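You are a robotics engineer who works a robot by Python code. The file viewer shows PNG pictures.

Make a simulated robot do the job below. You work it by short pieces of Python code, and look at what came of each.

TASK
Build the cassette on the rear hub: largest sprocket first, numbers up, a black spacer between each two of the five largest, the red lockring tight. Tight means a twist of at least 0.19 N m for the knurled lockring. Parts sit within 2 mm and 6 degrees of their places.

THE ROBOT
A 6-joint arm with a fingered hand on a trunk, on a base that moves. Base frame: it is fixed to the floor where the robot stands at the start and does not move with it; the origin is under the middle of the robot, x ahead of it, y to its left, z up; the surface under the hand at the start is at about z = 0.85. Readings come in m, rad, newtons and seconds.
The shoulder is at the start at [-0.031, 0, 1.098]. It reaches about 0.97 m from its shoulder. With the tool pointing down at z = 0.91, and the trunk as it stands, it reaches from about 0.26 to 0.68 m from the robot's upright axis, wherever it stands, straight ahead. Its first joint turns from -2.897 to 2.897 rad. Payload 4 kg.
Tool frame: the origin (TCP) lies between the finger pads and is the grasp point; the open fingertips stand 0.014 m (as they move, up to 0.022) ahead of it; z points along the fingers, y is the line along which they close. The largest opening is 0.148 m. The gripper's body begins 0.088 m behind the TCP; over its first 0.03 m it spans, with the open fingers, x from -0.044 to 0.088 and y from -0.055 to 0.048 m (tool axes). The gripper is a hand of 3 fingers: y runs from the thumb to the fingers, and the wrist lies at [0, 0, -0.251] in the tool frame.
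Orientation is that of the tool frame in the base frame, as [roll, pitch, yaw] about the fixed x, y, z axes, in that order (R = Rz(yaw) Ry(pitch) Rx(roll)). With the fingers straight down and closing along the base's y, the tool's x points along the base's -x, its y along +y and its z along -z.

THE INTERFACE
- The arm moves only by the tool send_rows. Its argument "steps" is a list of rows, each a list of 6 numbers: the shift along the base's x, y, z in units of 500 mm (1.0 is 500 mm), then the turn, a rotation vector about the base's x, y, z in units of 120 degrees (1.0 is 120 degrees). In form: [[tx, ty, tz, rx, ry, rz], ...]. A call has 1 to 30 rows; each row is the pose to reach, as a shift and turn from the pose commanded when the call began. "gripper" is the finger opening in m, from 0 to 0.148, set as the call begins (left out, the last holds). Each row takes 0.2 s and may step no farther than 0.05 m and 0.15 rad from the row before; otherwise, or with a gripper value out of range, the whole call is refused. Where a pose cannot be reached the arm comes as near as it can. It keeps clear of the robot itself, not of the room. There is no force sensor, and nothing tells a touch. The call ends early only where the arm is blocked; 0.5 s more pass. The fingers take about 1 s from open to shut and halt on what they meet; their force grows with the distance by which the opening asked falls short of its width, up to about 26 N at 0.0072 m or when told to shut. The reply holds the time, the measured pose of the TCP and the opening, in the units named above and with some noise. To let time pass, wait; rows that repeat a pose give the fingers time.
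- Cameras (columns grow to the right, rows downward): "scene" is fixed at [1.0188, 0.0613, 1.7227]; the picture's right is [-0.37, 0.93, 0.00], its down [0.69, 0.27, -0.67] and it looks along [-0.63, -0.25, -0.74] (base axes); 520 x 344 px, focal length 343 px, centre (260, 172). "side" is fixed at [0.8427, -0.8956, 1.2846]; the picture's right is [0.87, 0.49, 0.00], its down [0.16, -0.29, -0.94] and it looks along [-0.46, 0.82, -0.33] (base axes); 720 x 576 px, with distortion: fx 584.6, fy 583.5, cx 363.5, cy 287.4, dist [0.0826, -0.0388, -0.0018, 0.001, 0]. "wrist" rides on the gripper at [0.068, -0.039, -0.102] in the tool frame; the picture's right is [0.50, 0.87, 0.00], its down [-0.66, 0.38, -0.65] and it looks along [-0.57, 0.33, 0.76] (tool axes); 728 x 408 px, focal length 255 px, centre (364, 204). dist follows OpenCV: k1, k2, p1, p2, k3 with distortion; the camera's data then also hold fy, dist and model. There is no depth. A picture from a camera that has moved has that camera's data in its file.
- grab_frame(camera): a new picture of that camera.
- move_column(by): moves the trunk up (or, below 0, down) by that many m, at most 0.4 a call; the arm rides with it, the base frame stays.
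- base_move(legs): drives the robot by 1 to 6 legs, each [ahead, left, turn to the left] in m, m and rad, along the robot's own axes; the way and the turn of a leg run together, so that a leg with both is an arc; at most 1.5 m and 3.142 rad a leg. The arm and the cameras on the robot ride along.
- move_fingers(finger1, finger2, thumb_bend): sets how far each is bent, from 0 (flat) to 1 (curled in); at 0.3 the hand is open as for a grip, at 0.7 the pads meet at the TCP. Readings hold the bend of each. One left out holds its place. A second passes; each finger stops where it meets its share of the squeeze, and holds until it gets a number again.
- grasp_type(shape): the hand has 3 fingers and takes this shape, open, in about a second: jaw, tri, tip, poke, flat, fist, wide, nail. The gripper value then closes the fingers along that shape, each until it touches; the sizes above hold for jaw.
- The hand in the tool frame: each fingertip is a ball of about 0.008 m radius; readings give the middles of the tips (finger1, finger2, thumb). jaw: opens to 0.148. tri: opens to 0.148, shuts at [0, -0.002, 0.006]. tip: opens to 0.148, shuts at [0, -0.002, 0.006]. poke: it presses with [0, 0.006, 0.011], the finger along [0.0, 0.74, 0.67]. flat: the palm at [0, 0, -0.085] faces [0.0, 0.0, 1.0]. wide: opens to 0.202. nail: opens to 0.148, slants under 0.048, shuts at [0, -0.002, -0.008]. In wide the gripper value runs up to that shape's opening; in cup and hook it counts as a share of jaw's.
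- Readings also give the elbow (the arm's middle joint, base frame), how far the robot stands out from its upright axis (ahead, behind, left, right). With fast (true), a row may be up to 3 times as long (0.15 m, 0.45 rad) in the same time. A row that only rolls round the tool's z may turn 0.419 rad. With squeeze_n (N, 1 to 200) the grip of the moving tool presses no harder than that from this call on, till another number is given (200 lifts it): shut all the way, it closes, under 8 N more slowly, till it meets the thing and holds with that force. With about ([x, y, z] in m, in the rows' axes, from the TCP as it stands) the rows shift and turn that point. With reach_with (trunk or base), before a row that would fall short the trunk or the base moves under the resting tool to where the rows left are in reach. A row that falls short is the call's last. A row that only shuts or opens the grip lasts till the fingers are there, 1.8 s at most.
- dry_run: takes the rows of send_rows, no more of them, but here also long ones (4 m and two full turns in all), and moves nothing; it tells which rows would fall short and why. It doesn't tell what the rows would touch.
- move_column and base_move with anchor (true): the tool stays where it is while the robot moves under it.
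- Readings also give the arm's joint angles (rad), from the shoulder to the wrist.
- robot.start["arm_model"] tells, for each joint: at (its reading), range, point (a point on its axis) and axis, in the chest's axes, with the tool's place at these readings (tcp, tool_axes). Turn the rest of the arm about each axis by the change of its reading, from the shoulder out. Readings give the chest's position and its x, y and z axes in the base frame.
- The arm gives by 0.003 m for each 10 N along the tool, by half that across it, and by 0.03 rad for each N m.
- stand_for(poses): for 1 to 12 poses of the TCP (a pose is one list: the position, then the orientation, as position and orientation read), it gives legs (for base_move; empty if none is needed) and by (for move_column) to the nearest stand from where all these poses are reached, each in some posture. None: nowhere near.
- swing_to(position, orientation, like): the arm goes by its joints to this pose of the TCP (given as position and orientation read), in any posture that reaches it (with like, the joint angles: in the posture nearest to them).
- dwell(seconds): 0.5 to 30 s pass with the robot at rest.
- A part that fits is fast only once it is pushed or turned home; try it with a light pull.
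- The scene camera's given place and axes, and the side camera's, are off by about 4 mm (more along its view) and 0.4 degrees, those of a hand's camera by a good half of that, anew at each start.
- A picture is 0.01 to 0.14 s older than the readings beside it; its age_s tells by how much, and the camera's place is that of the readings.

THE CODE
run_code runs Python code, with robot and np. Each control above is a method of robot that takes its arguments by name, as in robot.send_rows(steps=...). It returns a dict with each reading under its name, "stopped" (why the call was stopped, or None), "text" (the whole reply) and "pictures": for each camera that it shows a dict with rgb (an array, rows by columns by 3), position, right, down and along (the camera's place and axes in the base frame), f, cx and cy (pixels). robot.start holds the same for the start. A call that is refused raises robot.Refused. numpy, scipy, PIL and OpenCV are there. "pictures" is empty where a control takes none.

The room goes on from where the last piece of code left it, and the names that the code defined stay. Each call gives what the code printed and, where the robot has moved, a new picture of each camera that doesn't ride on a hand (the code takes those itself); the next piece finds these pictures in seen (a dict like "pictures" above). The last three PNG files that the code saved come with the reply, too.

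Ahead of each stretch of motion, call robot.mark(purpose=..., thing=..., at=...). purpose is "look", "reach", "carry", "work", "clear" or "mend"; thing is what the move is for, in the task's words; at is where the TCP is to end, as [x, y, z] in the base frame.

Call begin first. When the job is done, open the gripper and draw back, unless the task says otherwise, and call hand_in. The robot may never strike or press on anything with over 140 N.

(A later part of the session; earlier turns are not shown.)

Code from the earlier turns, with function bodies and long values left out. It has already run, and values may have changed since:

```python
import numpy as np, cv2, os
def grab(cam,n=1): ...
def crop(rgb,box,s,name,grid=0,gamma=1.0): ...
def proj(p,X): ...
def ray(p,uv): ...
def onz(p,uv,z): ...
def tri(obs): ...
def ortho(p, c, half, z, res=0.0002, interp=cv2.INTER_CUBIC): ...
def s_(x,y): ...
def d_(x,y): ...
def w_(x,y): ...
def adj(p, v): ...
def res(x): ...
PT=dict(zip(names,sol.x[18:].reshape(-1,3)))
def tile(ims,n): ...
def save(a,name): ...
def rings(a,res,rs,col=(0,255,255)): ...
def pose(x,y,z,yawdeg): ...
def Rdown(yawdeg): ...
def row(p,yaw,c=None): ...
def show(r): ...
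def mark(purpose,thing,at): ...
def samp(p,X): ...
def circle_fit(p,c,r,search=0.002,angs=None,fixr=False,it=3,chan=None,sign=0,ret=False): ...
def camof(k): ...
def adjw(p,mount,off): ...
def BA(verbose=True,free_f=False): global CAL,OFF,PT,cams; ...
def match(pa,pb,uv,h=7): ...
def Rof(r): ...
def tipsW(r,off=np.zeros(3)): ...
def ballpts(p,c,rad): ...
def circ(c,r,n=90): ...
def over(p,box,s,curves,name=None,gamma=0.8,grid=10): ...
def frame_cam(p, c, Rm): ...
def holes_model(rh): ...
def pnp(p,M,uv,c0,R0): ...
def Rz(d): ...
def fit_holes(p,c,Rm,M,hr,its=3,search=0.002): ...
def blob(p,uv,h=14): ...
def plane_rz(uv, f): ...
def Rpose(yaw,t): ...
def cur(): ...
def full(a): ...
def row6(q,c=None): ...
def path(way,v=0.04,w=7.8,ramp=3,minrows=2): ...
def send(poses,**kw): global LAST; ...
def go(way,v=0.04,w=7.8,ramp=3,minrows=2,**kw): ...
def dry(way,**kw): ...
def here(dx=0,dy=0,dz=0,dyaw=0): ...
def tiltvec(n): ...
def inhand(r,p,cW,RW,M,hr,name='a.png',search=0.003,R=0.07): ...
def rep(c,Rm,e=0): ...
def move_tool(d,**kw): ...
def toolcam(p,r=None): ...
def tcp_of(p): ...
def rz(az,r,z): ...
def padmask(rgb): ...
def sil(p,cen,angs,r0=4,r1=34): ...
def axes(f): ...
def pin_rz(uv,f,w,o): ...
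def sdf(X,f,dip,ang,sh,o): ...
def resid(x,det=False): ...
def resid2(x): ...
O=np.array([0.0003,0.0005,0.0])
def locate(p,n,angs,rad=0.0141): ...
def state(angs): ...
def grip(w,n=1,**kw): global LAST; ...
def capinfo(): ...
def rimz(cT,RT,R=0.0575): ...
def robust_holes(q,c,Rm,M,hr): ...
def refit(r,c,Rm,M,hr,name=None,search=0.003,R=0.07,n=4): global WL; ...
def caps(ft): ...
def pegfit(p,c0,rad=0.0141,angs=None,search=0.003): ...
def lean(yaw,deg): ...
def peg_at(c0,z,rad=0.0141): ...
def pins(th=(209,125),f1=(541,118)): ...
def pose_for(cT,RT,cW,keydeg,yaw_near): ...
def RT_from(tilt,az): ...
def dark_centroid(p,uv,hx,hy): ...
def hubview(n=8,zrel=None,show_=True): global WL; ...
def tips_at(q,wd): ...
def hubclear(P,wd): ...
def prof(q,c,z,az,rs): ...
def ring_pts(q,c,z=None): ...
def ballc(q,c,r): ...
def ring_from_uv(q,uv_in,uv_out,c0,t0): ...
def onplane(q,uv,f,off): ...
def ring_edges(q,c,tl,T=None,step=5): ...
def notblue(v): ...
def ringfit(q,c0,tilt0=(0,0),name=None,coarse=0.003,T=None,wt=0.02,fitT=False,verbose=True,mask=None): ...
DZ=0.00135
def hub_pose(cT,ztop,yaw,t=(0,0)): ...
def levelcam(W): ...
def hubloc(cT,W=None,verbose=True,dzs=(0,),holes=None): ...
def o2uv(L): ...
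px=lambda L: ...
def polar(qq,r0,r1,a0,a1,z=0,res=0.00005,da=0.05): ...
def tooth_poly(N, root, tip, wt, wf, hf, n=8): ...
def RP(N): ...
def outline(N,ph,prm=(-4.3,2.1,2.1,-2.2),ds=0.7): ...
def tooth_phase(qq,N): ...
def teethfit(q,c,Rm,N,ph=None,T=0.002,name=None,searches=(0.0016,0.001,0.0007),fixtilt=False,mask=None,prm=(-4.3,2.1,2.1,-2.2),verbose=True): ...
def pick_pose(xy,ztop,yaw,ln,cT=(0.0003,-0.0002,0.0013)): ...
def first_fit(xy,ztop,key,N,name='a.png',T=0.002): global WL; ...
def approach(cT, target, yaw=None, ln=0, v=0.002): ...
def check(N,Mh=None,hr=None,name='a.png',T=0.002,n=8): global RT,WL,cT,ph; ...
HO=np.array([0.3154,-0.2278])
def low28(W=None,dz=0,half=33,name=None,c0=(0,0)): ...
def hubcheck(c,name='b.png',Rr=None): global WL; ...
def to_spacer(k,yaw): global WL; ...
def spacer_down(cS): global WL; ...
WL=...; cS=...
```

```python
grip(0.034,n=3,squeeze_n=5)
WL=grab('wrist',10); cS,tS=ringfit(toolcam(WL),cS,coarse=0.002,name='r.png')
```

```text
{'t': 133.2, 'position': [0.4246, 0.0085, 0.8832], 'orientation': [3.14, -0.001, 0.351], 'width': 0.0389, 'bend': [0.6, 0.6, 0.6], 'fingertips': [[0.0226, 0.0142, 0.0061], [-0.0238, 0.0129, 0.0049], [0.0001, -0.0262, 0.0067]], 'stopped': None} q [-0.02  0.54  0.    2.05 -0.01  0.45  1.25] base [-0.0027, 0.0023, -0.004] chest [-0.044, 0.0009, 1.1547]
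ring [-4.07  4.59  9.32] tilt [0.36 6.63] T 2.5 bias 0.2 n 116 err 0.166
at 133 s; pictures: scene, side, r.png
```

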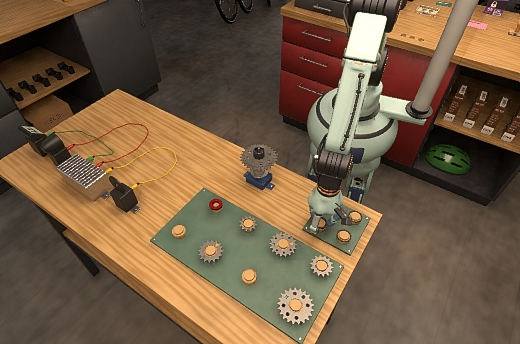

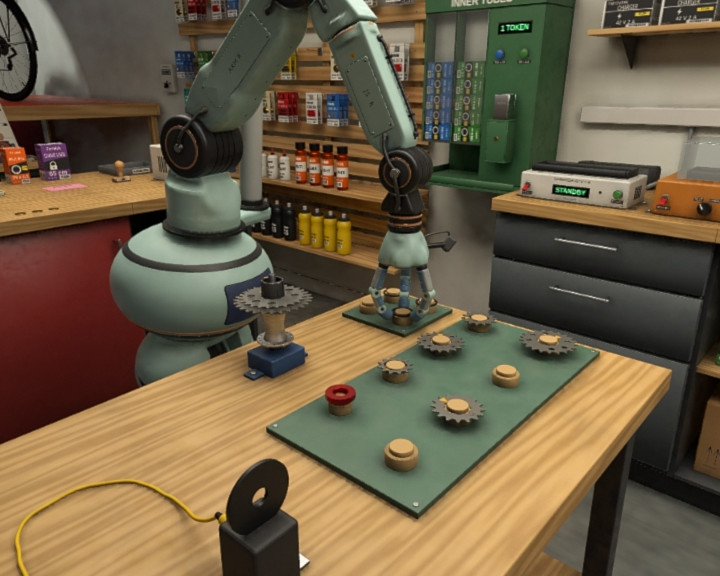

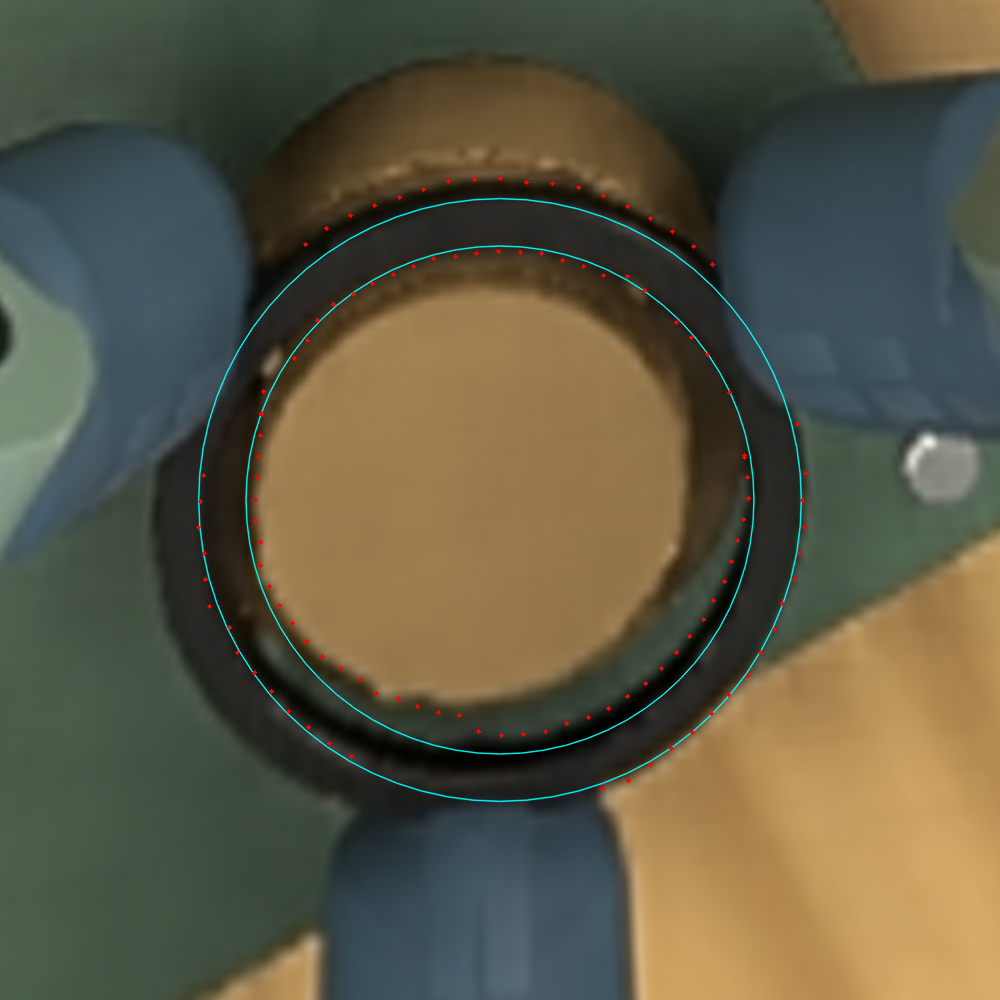

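```python
cS,tS=ringfit(toolcam(WL),[-0.0008,0.0012,0.0024],coarse=0,name='r.png')
crop(WL['rgb'],(270,100,470,270),5,'w.png',10,0.7);
```

```text
ring [-0.81  1.39  1.97] tilt [0.37 0.71] T 2.5 bias 0.07 n 116 err 0.087
at 133 s; pictures: r.png, w.png
```

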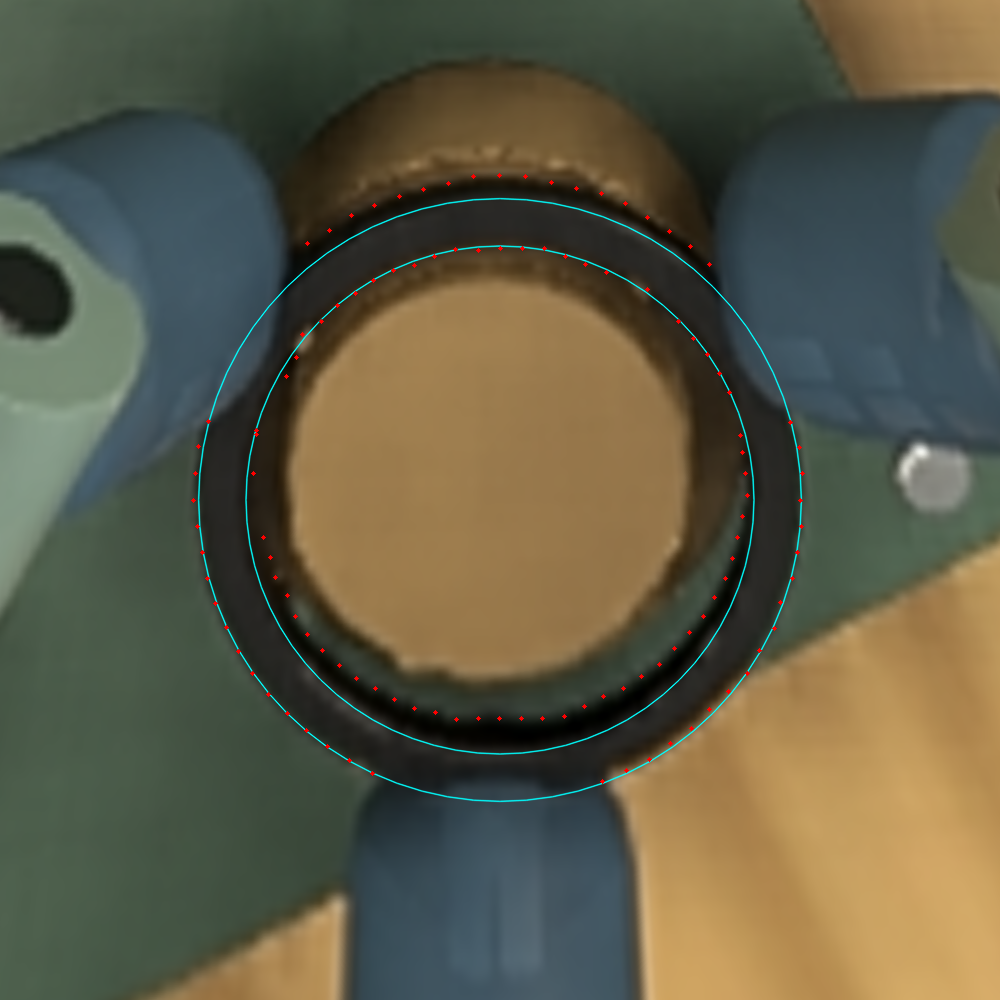

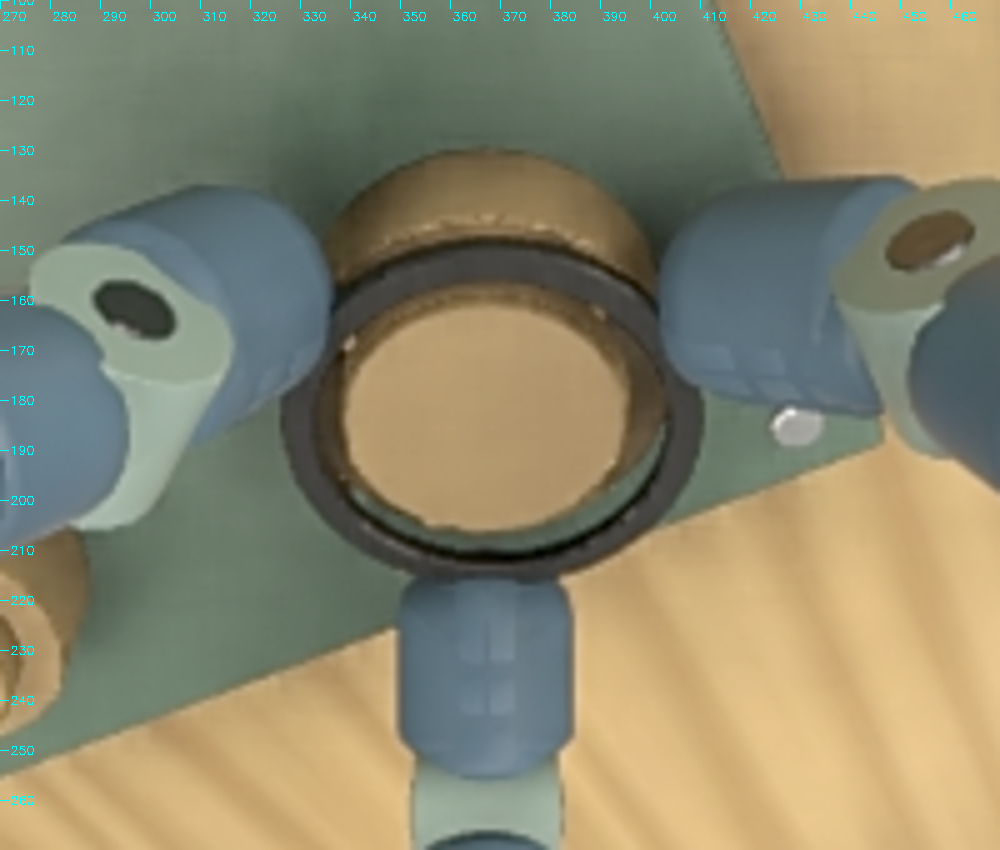

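```python
LOW=np.array([np.cos(np.radians(168)),np.sin(np.radians(168))])
def spacer_to_hub(cS,tS,yaw,al=4.0):
    global WL
    n=np.r_[np.sin(np.radians(al))*LOW,np.cos(np.radians(al))]
    # tool tilt such that the ring's normal is n
    nr=Rpose(yaw,(0,0)).apply(RT_from(np.array(tS)*0.7,-30)[:,2]); t=tiltvec(n)-tiltvec(nr)
    tg=np.r_[np.r_[HO+0.0006*LOW,1.0022+DZ]-Rpose(yaw,t).apply(cS-O),yaw,t]; c0=cur()
    way=[(c0[0],c0[1],0.96,c0[3],0,0),np.r_[(0.65*c0+0.35*tg)[:2],1.045,(0.65*c0+0.35*tg)[3:]],np.r_[tg[:2],1.055,tg[3:]],tg]
    P=dry(way,v=0.03); go(way,v=0.03)
    WL=grab('wrist',10); c,t=ringfit(toolcam(WL),cS,tS,name='r.png',coarse=0,wt=0.2)
    hubcheck(c,Rr=RT_from(t,-30)); return c,t
cS0,tS0=cS.copy(),tS.copy()
cS,tS=spacer_to_hub(cS,tS,0); save(WL['rgb'],'w.png')
```

```text
15 rows every row is in reach
cmd [0.3158, -0.2268, 1.0056, 0.0, -0.3328, -3.6561]
{'t': 136.7, 'position': [0.3173, -0.2262, 1.0061], 'orientation': [3.132, -0.065, 0.001], 'width': 0.0388, 'bend': [0.6, 0.6, 0.6], 'fingertips': [[0.0226, 0.0142, 0.0061], [-0.0237, 0.0134, 0.0049], [0.0001, -0.0262, 0.0067]], 'stopped': None} q [0.64 0.2  0.   2.18 0.15 0.63 0.82] base [-0.0027, 0.0023, -0.004] chest [-0.0441, 0.0009, 1.1547]
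ring [-0.34  1.57  1.63] tilt [0.19 0.16] T 2.5 bias -0.04 n 118 err 0.101
dz 0 rel. part: axle [-0.36 -0.91] 4.59 0.13 rim [-0.33 -0.63] 14.22 0.1 holes  part top z 1.0026
dz 0.001 rel. part: axle [ 0.21 -0.49] 4.54 0.14 rim [ 0.2  -0.25] 14.09 0.1 holes  part top z 1.0016
28T rel. [-0.08 -0.44] 0.12 95 tcp [ 0.3176 -0.2268  1.0053]
at 137 s; pictures: scene, side, r.png, b.png, w.png
```

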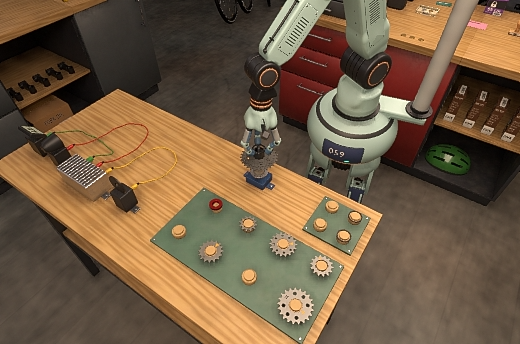

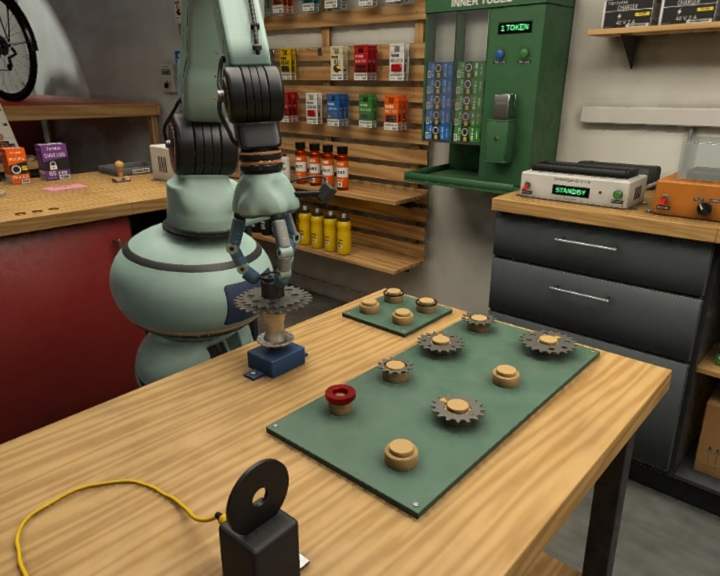

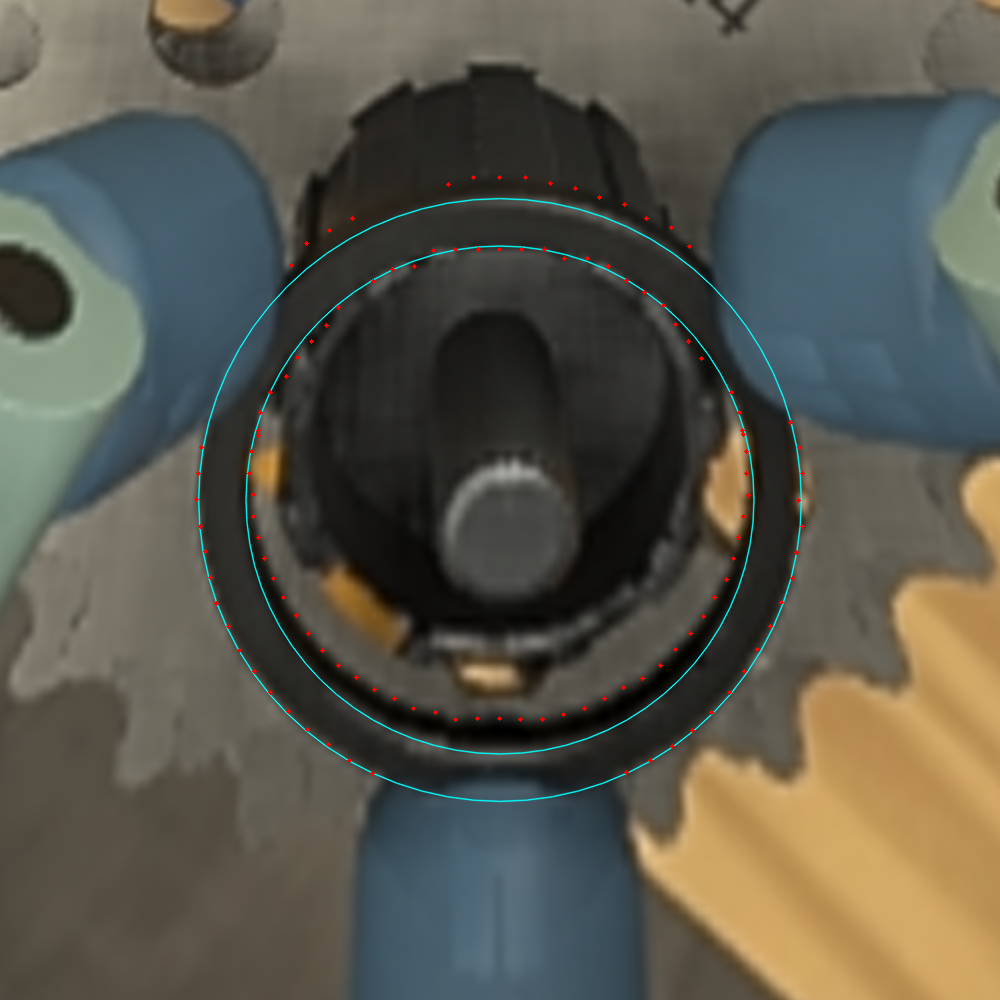

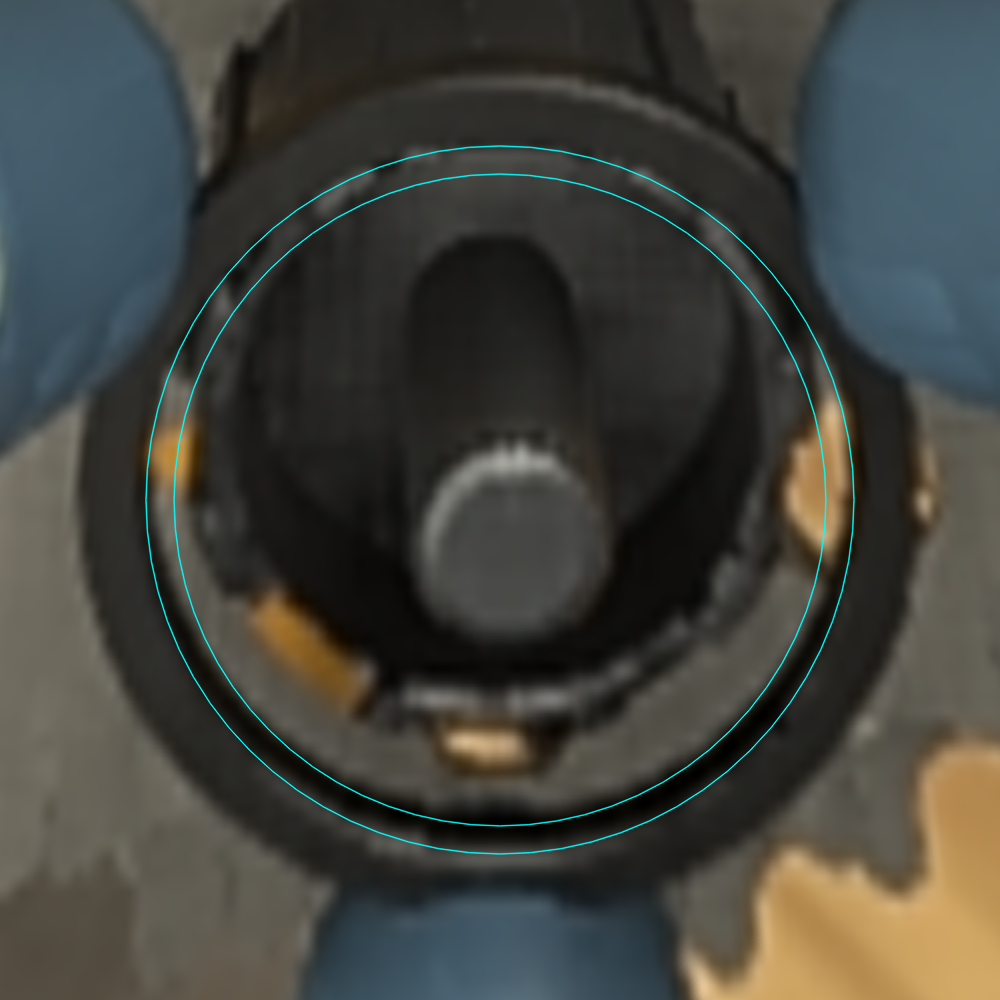

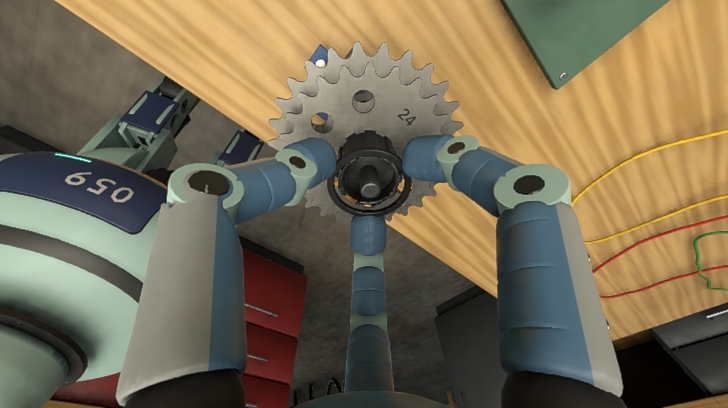

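```python
go([here(-0.0005,-0.0004,-0.001),here(-0.0005,-0.0004,-0.0039)],v=0.0015,ramp=2)
WL=grab('wrist',10); cS,tS=ringfit(toolcam(WL),cS,tS0,name='r.png',coarse=0,wt=0.2)
hubcheck(cS,Rr=RT_from(tS,-30));
```

```text
cmd [0.3153, -0.2272, 1.0017, 0.0, -0.3328, -3.6561]
{'t': 137.6, 'position': [0.3171, -0.2255, 1.0022], 'orientation': [3.134, -0.066, 0.001], 'width': 0.0385, 'bend': [0.6, 0.6, 0.6], 'fingertips': [[0.0226, 0.0142, 0.0061], [-0.0245, 0.0132, 0.0054], [0.0001, -0.0262, 0.0067]], 'stopped': None} q [0.64 0.21 0.   2.18 0.16 0.62 0.81] base [-0.0027, 0.0023, -0.004] chest [-0.0439, 0.0009, 1.1547]
ring [-0.63  1.7   1.86] tilt [0.21 0.02] T 2.5 bias -0.03 n 120 err 0.084
dz 0 rel. part: axle [ 1.01 -0.12] 4.47 0.1 rim [1.1  0.04] 14.34 0.07 holes  part top z 0.9985
dz 0.001 rel. part: axle [1.59 0.3 ] 4.42 0.1 rim [1.64 0.43] 14.21 0.07 holes  part top z 0.9975
28T rel. [ 1.19 -0.03] 0.14 97 tcp [ 0.3162 -0.2274  1.001 ]
at 138 s; pictures: scene, side, r.png, b.png
```

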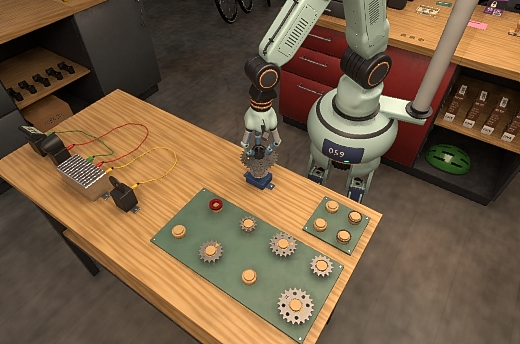

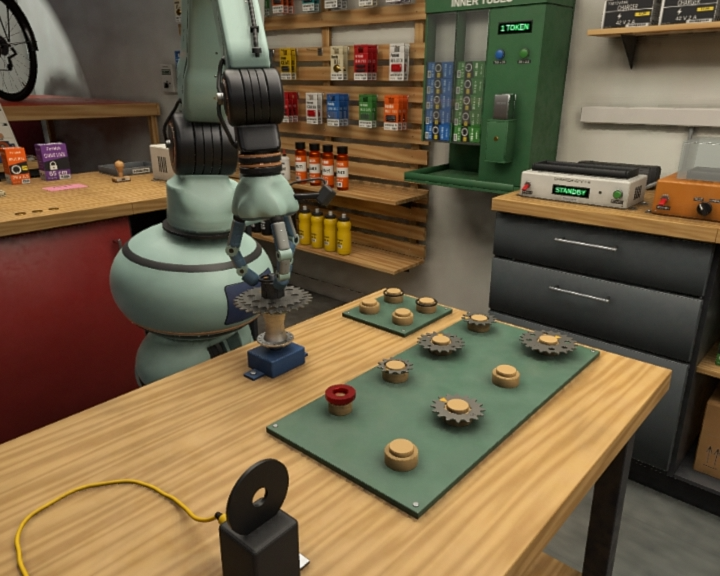

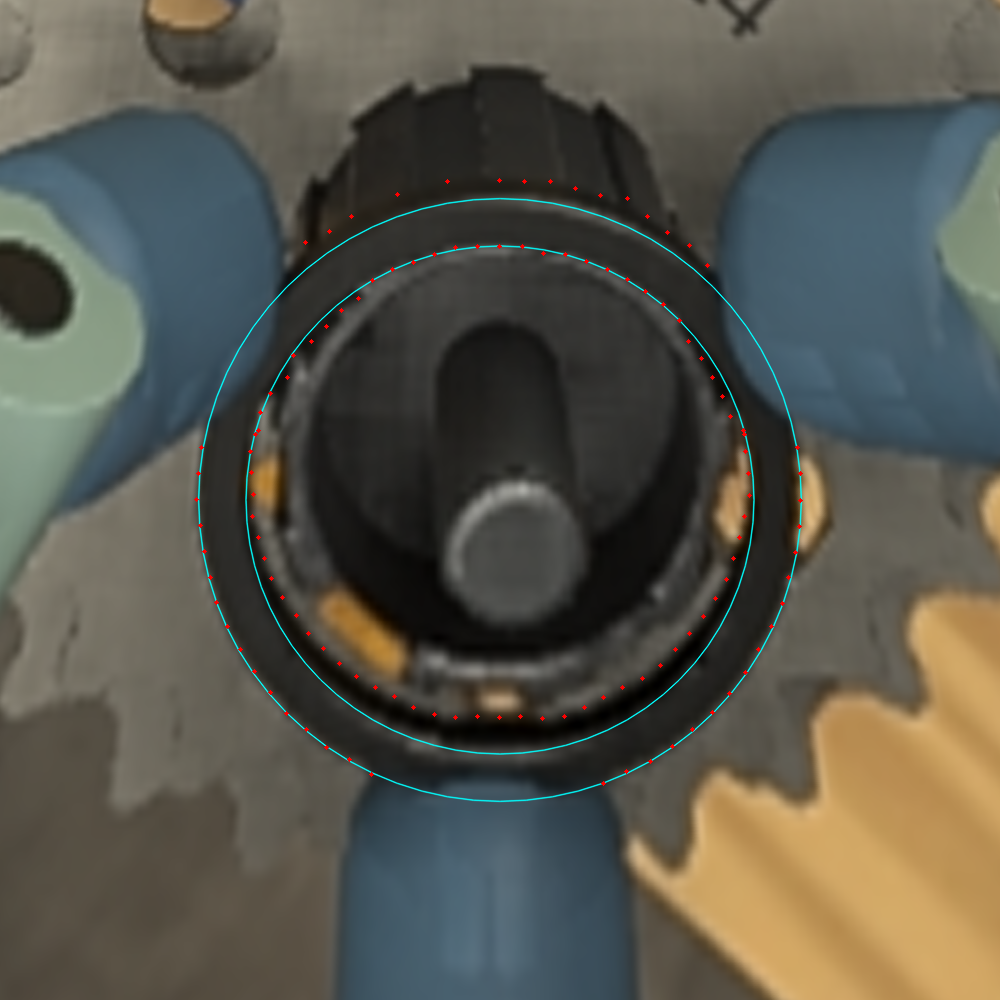

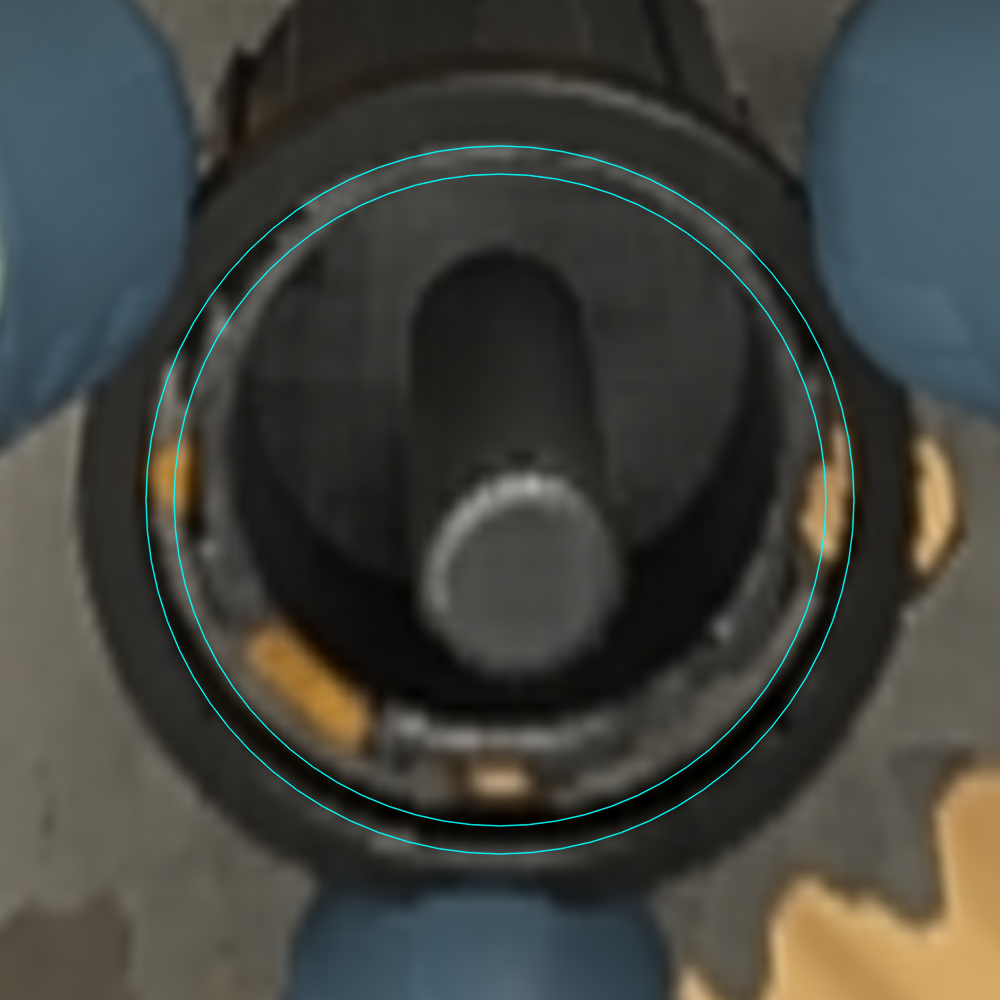

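```python
go([here(0.0015,-0.0001,-0.0004)],v=0.0007,ramp=1)
WL=grab('wrist',10); cS,tS=ringfit(toolcam(WL),cS,tS0,name='r.png',coarse=0,wt=0.2)
hubcheck(cS,Rr=RT_from(tS,-30));
```

```text
cmd [0.3168, -0.2273, 1.0013, 0.0, -0.3328, -3.6561]
{'t': 138.4, 'position': [0.3173, -0.2278, 1.0019], 'orientation': [3.133, -0.064, 0.0], 'width': 0.0381, 'bend': [0.6, 0.6, 0.6], 'fingertips': [[0.0226, 0.0142, 0.0061], [-0.0225, 0.0143, 0.0064], [0.0001, -0.0262, 0.0067]], 'stopped': None} q [0.64 0.21 0.   2.18 0.16 0.62 0.82] base [-0.0027, 0.0023, -0.004] chest [-0.0442, 0.0009, 1.1547]
ring [-0.51  1.75  1.65] tilt [-1.37 -0.02] T 2.5 bias -0.0 n 115 err 0.119
dz 0 rel. part: axle [-0.55  0.26] 4.55 0.14 rim [-0.46  0.47] 14.36 0.09 holes  part top z 0.9983
dz 0.001 rel. part: axle [0.06 0.68] 4.51 0.14 rim [0.1  0.85] 14.23 0.09 holes  part top z 0.9973
28T rel. [-0.33  0.59] 0.14 90 tcp [ 0.3185 -0.2269  1.0019]
at 138 s; pictures: scene, side, r.png, b.png
```

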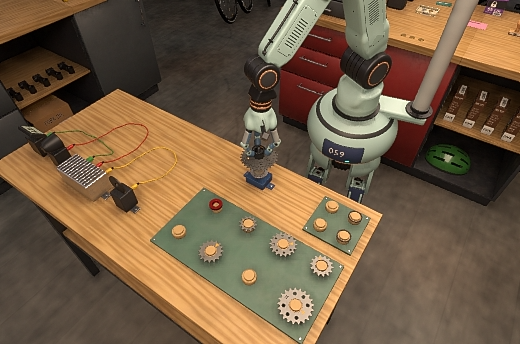

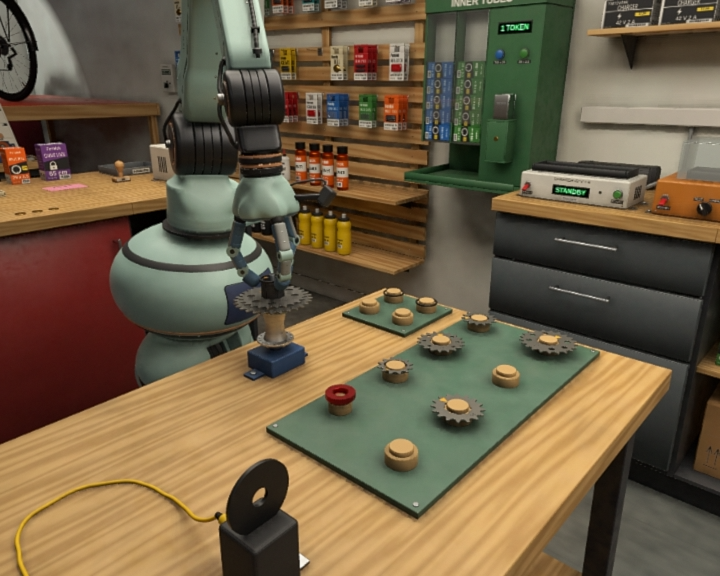

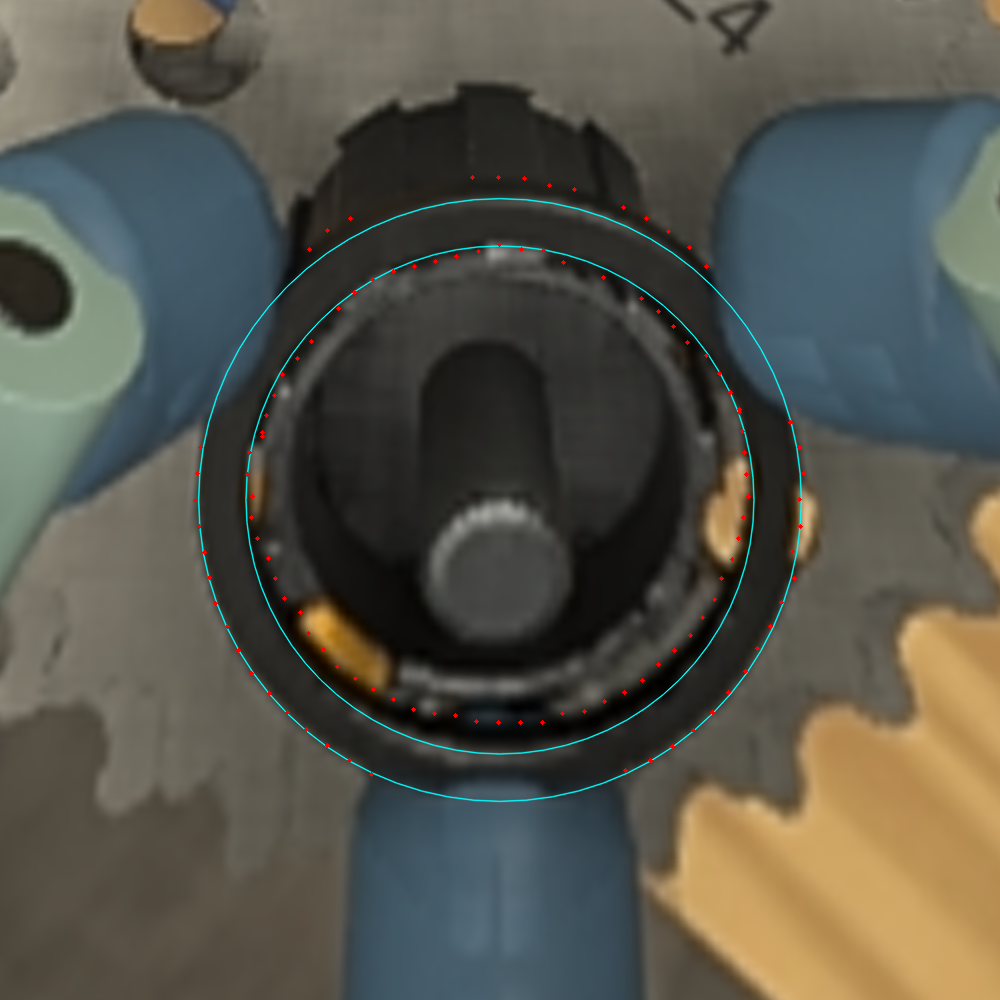

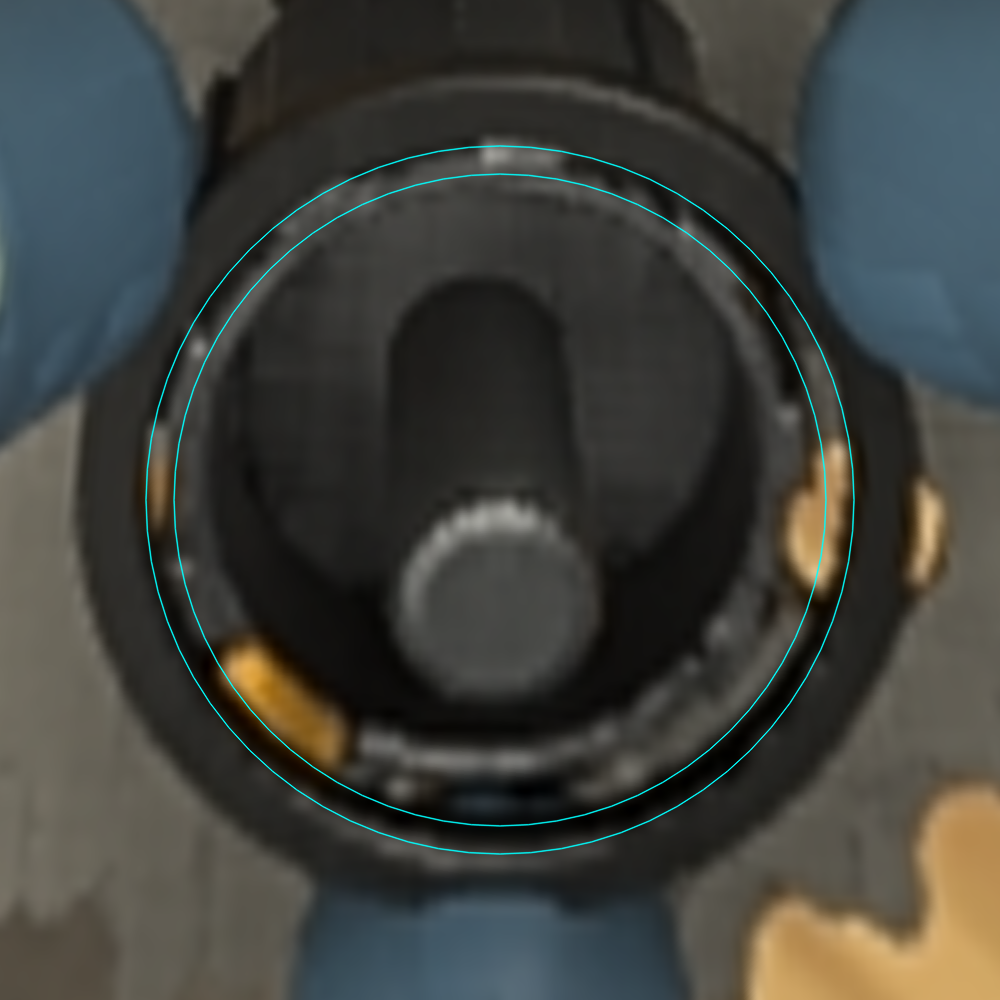

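```python
go([here(-0.0001,0.00055,-0.0001)],v=0.0004,ramp=1)
WL=grab('wrist',10); cS,tS=ringfit(toolcam(WL),cS,tS,name='r.png',coarse=0,wt=0.1)
hubcheck(cS,Rr=RT_from(tS,-30));
```

```text
cmd [0.3167, -0.2267, 1.0012, 0.0, -0.3328, -3.6561]
{'t': 138.9, 'position': [0.3173, -0.2278, 1.002], 'orientation': [3.132, -0.065, 0.001], 'width': 0.0381, 'bend': [0.6, 0.6, 0.6], 'fingertips': [[0.0226, 0.0142, 0.0061], [-0.0225, 0.0143, 0.0064], [0.0001, -0.0262, 0.0067]], 'stopped': None} q [0.64 0.21 0.   2.18 0.16 0.62 0.82] base [-0.0027, 0.0023, -0.004] chest [-0.0442, 0.0009, 1.1547]
ring [-0.49  1.68  1.54] tilt [-1.09 -0.29] T 2.5 bias -0.03 n 115 err 0.104
dz 0 rel. part: axle [-0.47  0.29] 4.54 0.14 rim [-0.4   0.51] 14.29 0.09 holes  part top z 0.9983
dz 0.001 rel. part: axle [0.14 0.71] 4.49 0.13 rim [0.15 0.9 ] 14.16 0.09 holes  part top z 0.9973
28T rel. [-0.38  0.55] 0.11 90 tcp [ 0.3186 -0.2268  1.0021]
at 139 s; pictures: scene, side, r.png, b.png
```

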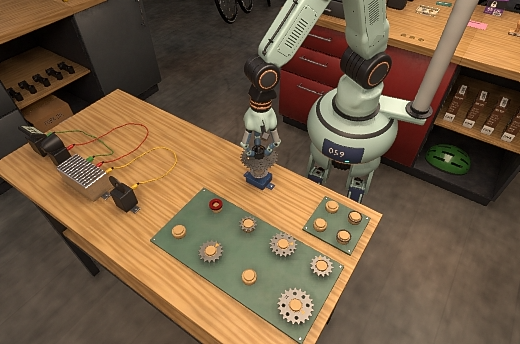

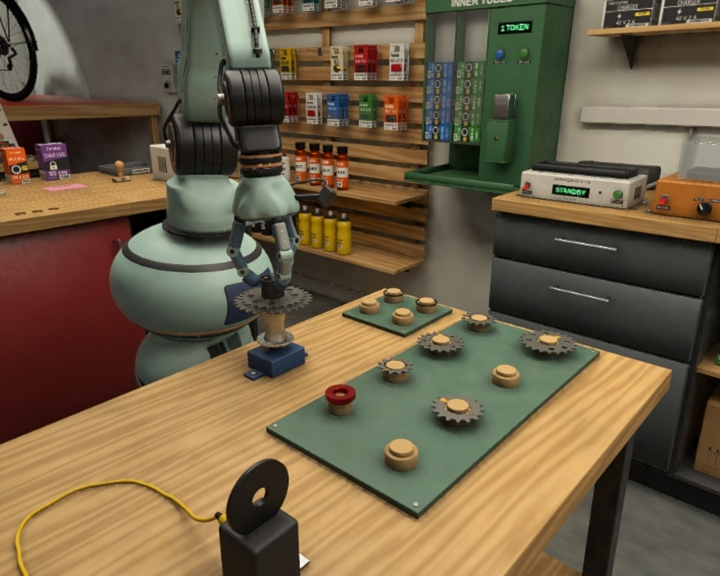

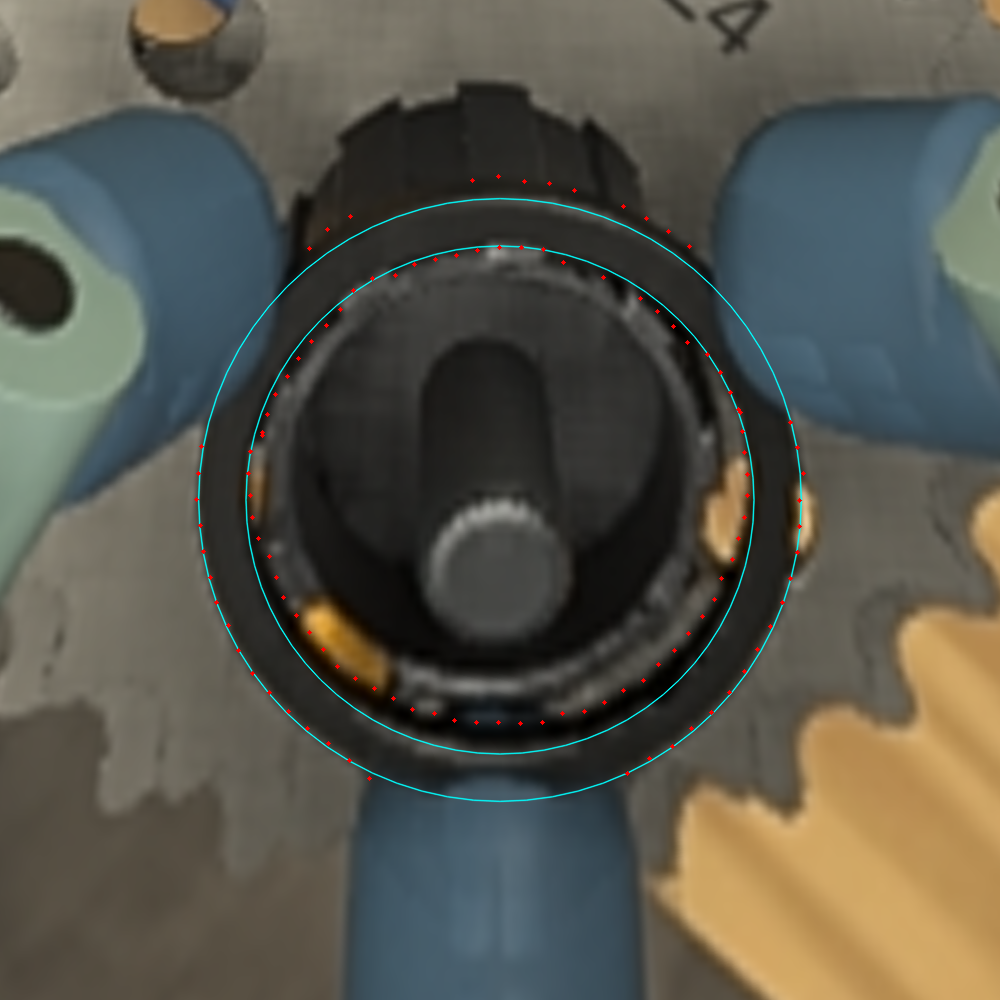

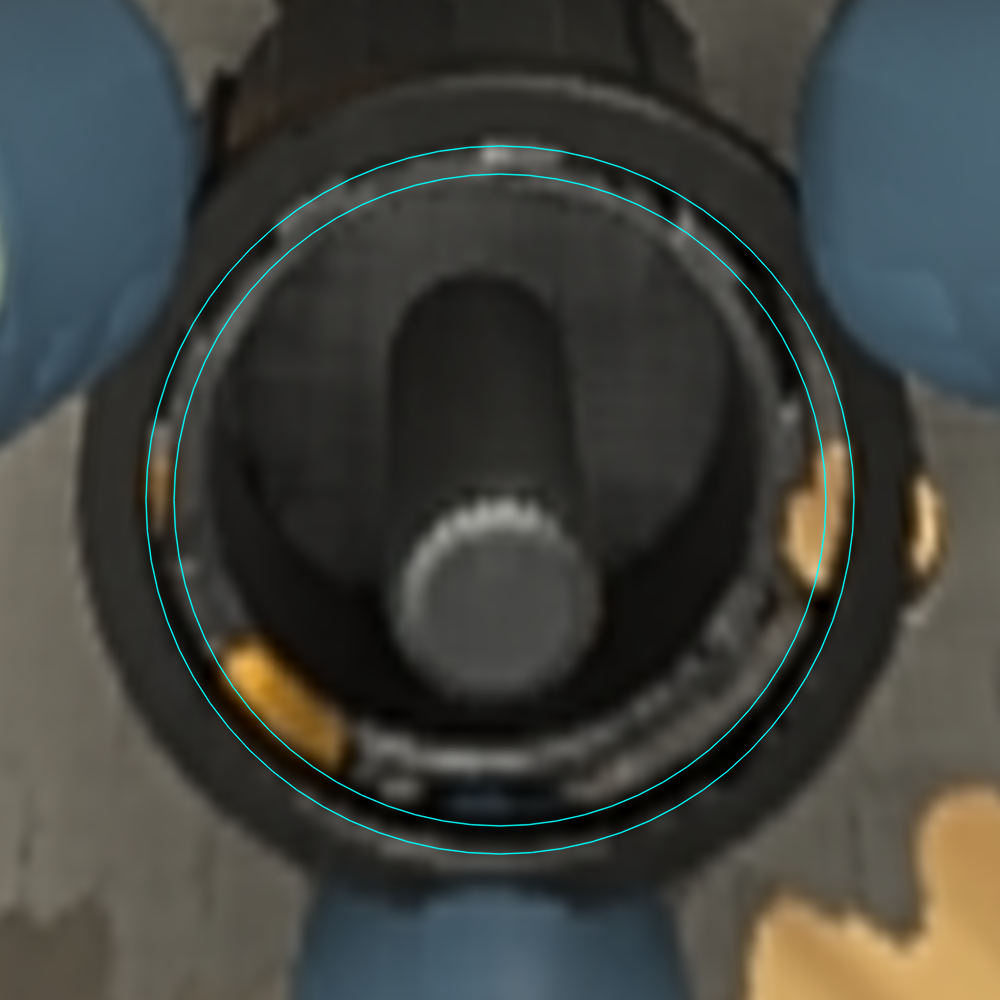

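```python
go([here(-0.00025,0.0003,-0.0002),here(-0.00025,0.0003,-0.0015)],v=0.0006,ramp=1)
WL=grab('wrist',10); cS,tS=ringfit(toolcam(WL),cS,tS,name='r.png',coarse=0,wt=0.05)
hubcheck(cS,Rr=RT_from(tS,-30));
```

```text
cmd [0.3164, -0.2264, 0.9997, 0.0, -0.3328, -3.6561]
{'t': 139.8, 'position': [0.3189, -0.2277, 0.9998], 'orientation': [3.133, -0.062, 0.0], 'width': 0.0385, 'bend': [0.6, 0.6, 0.6], 'fingertips': [[0.0225, 0.0141, 0.0067], [-0.0224, 0.0144, 0.0045], [0.0001, -0.0262, 0.0067]], 'stopped': None} q [0.63 0.22 0.   2.18 0.16 0.61 0.82] base [-0.0027, 0.0023, -0.004] chest [-0.0442, 0.0009, 1.1547]
ring [-1.42  2.63  1.58] tilt [-1.9  -0.72] T 2.5 bias -0.03 n 115 err 0.133
dz 0 rel. part: axle [0.38 1.1 ] 4.55 0.13 rim [0.54 1.31] 14.26 0.09 holes  part top z 0.9967
dz 0.001 rel. part: axle [1.   1.53] 4.51 0.13 rim [1.1 1.7] 14.13 0.09 holes  part top z 0.9957
28T rel. [0.45 1.18] 0.12 90 tcp [ 0.3189 -0.2272  0.9997]
at 140 s; pictures: scene, side, r.png, b.png
```

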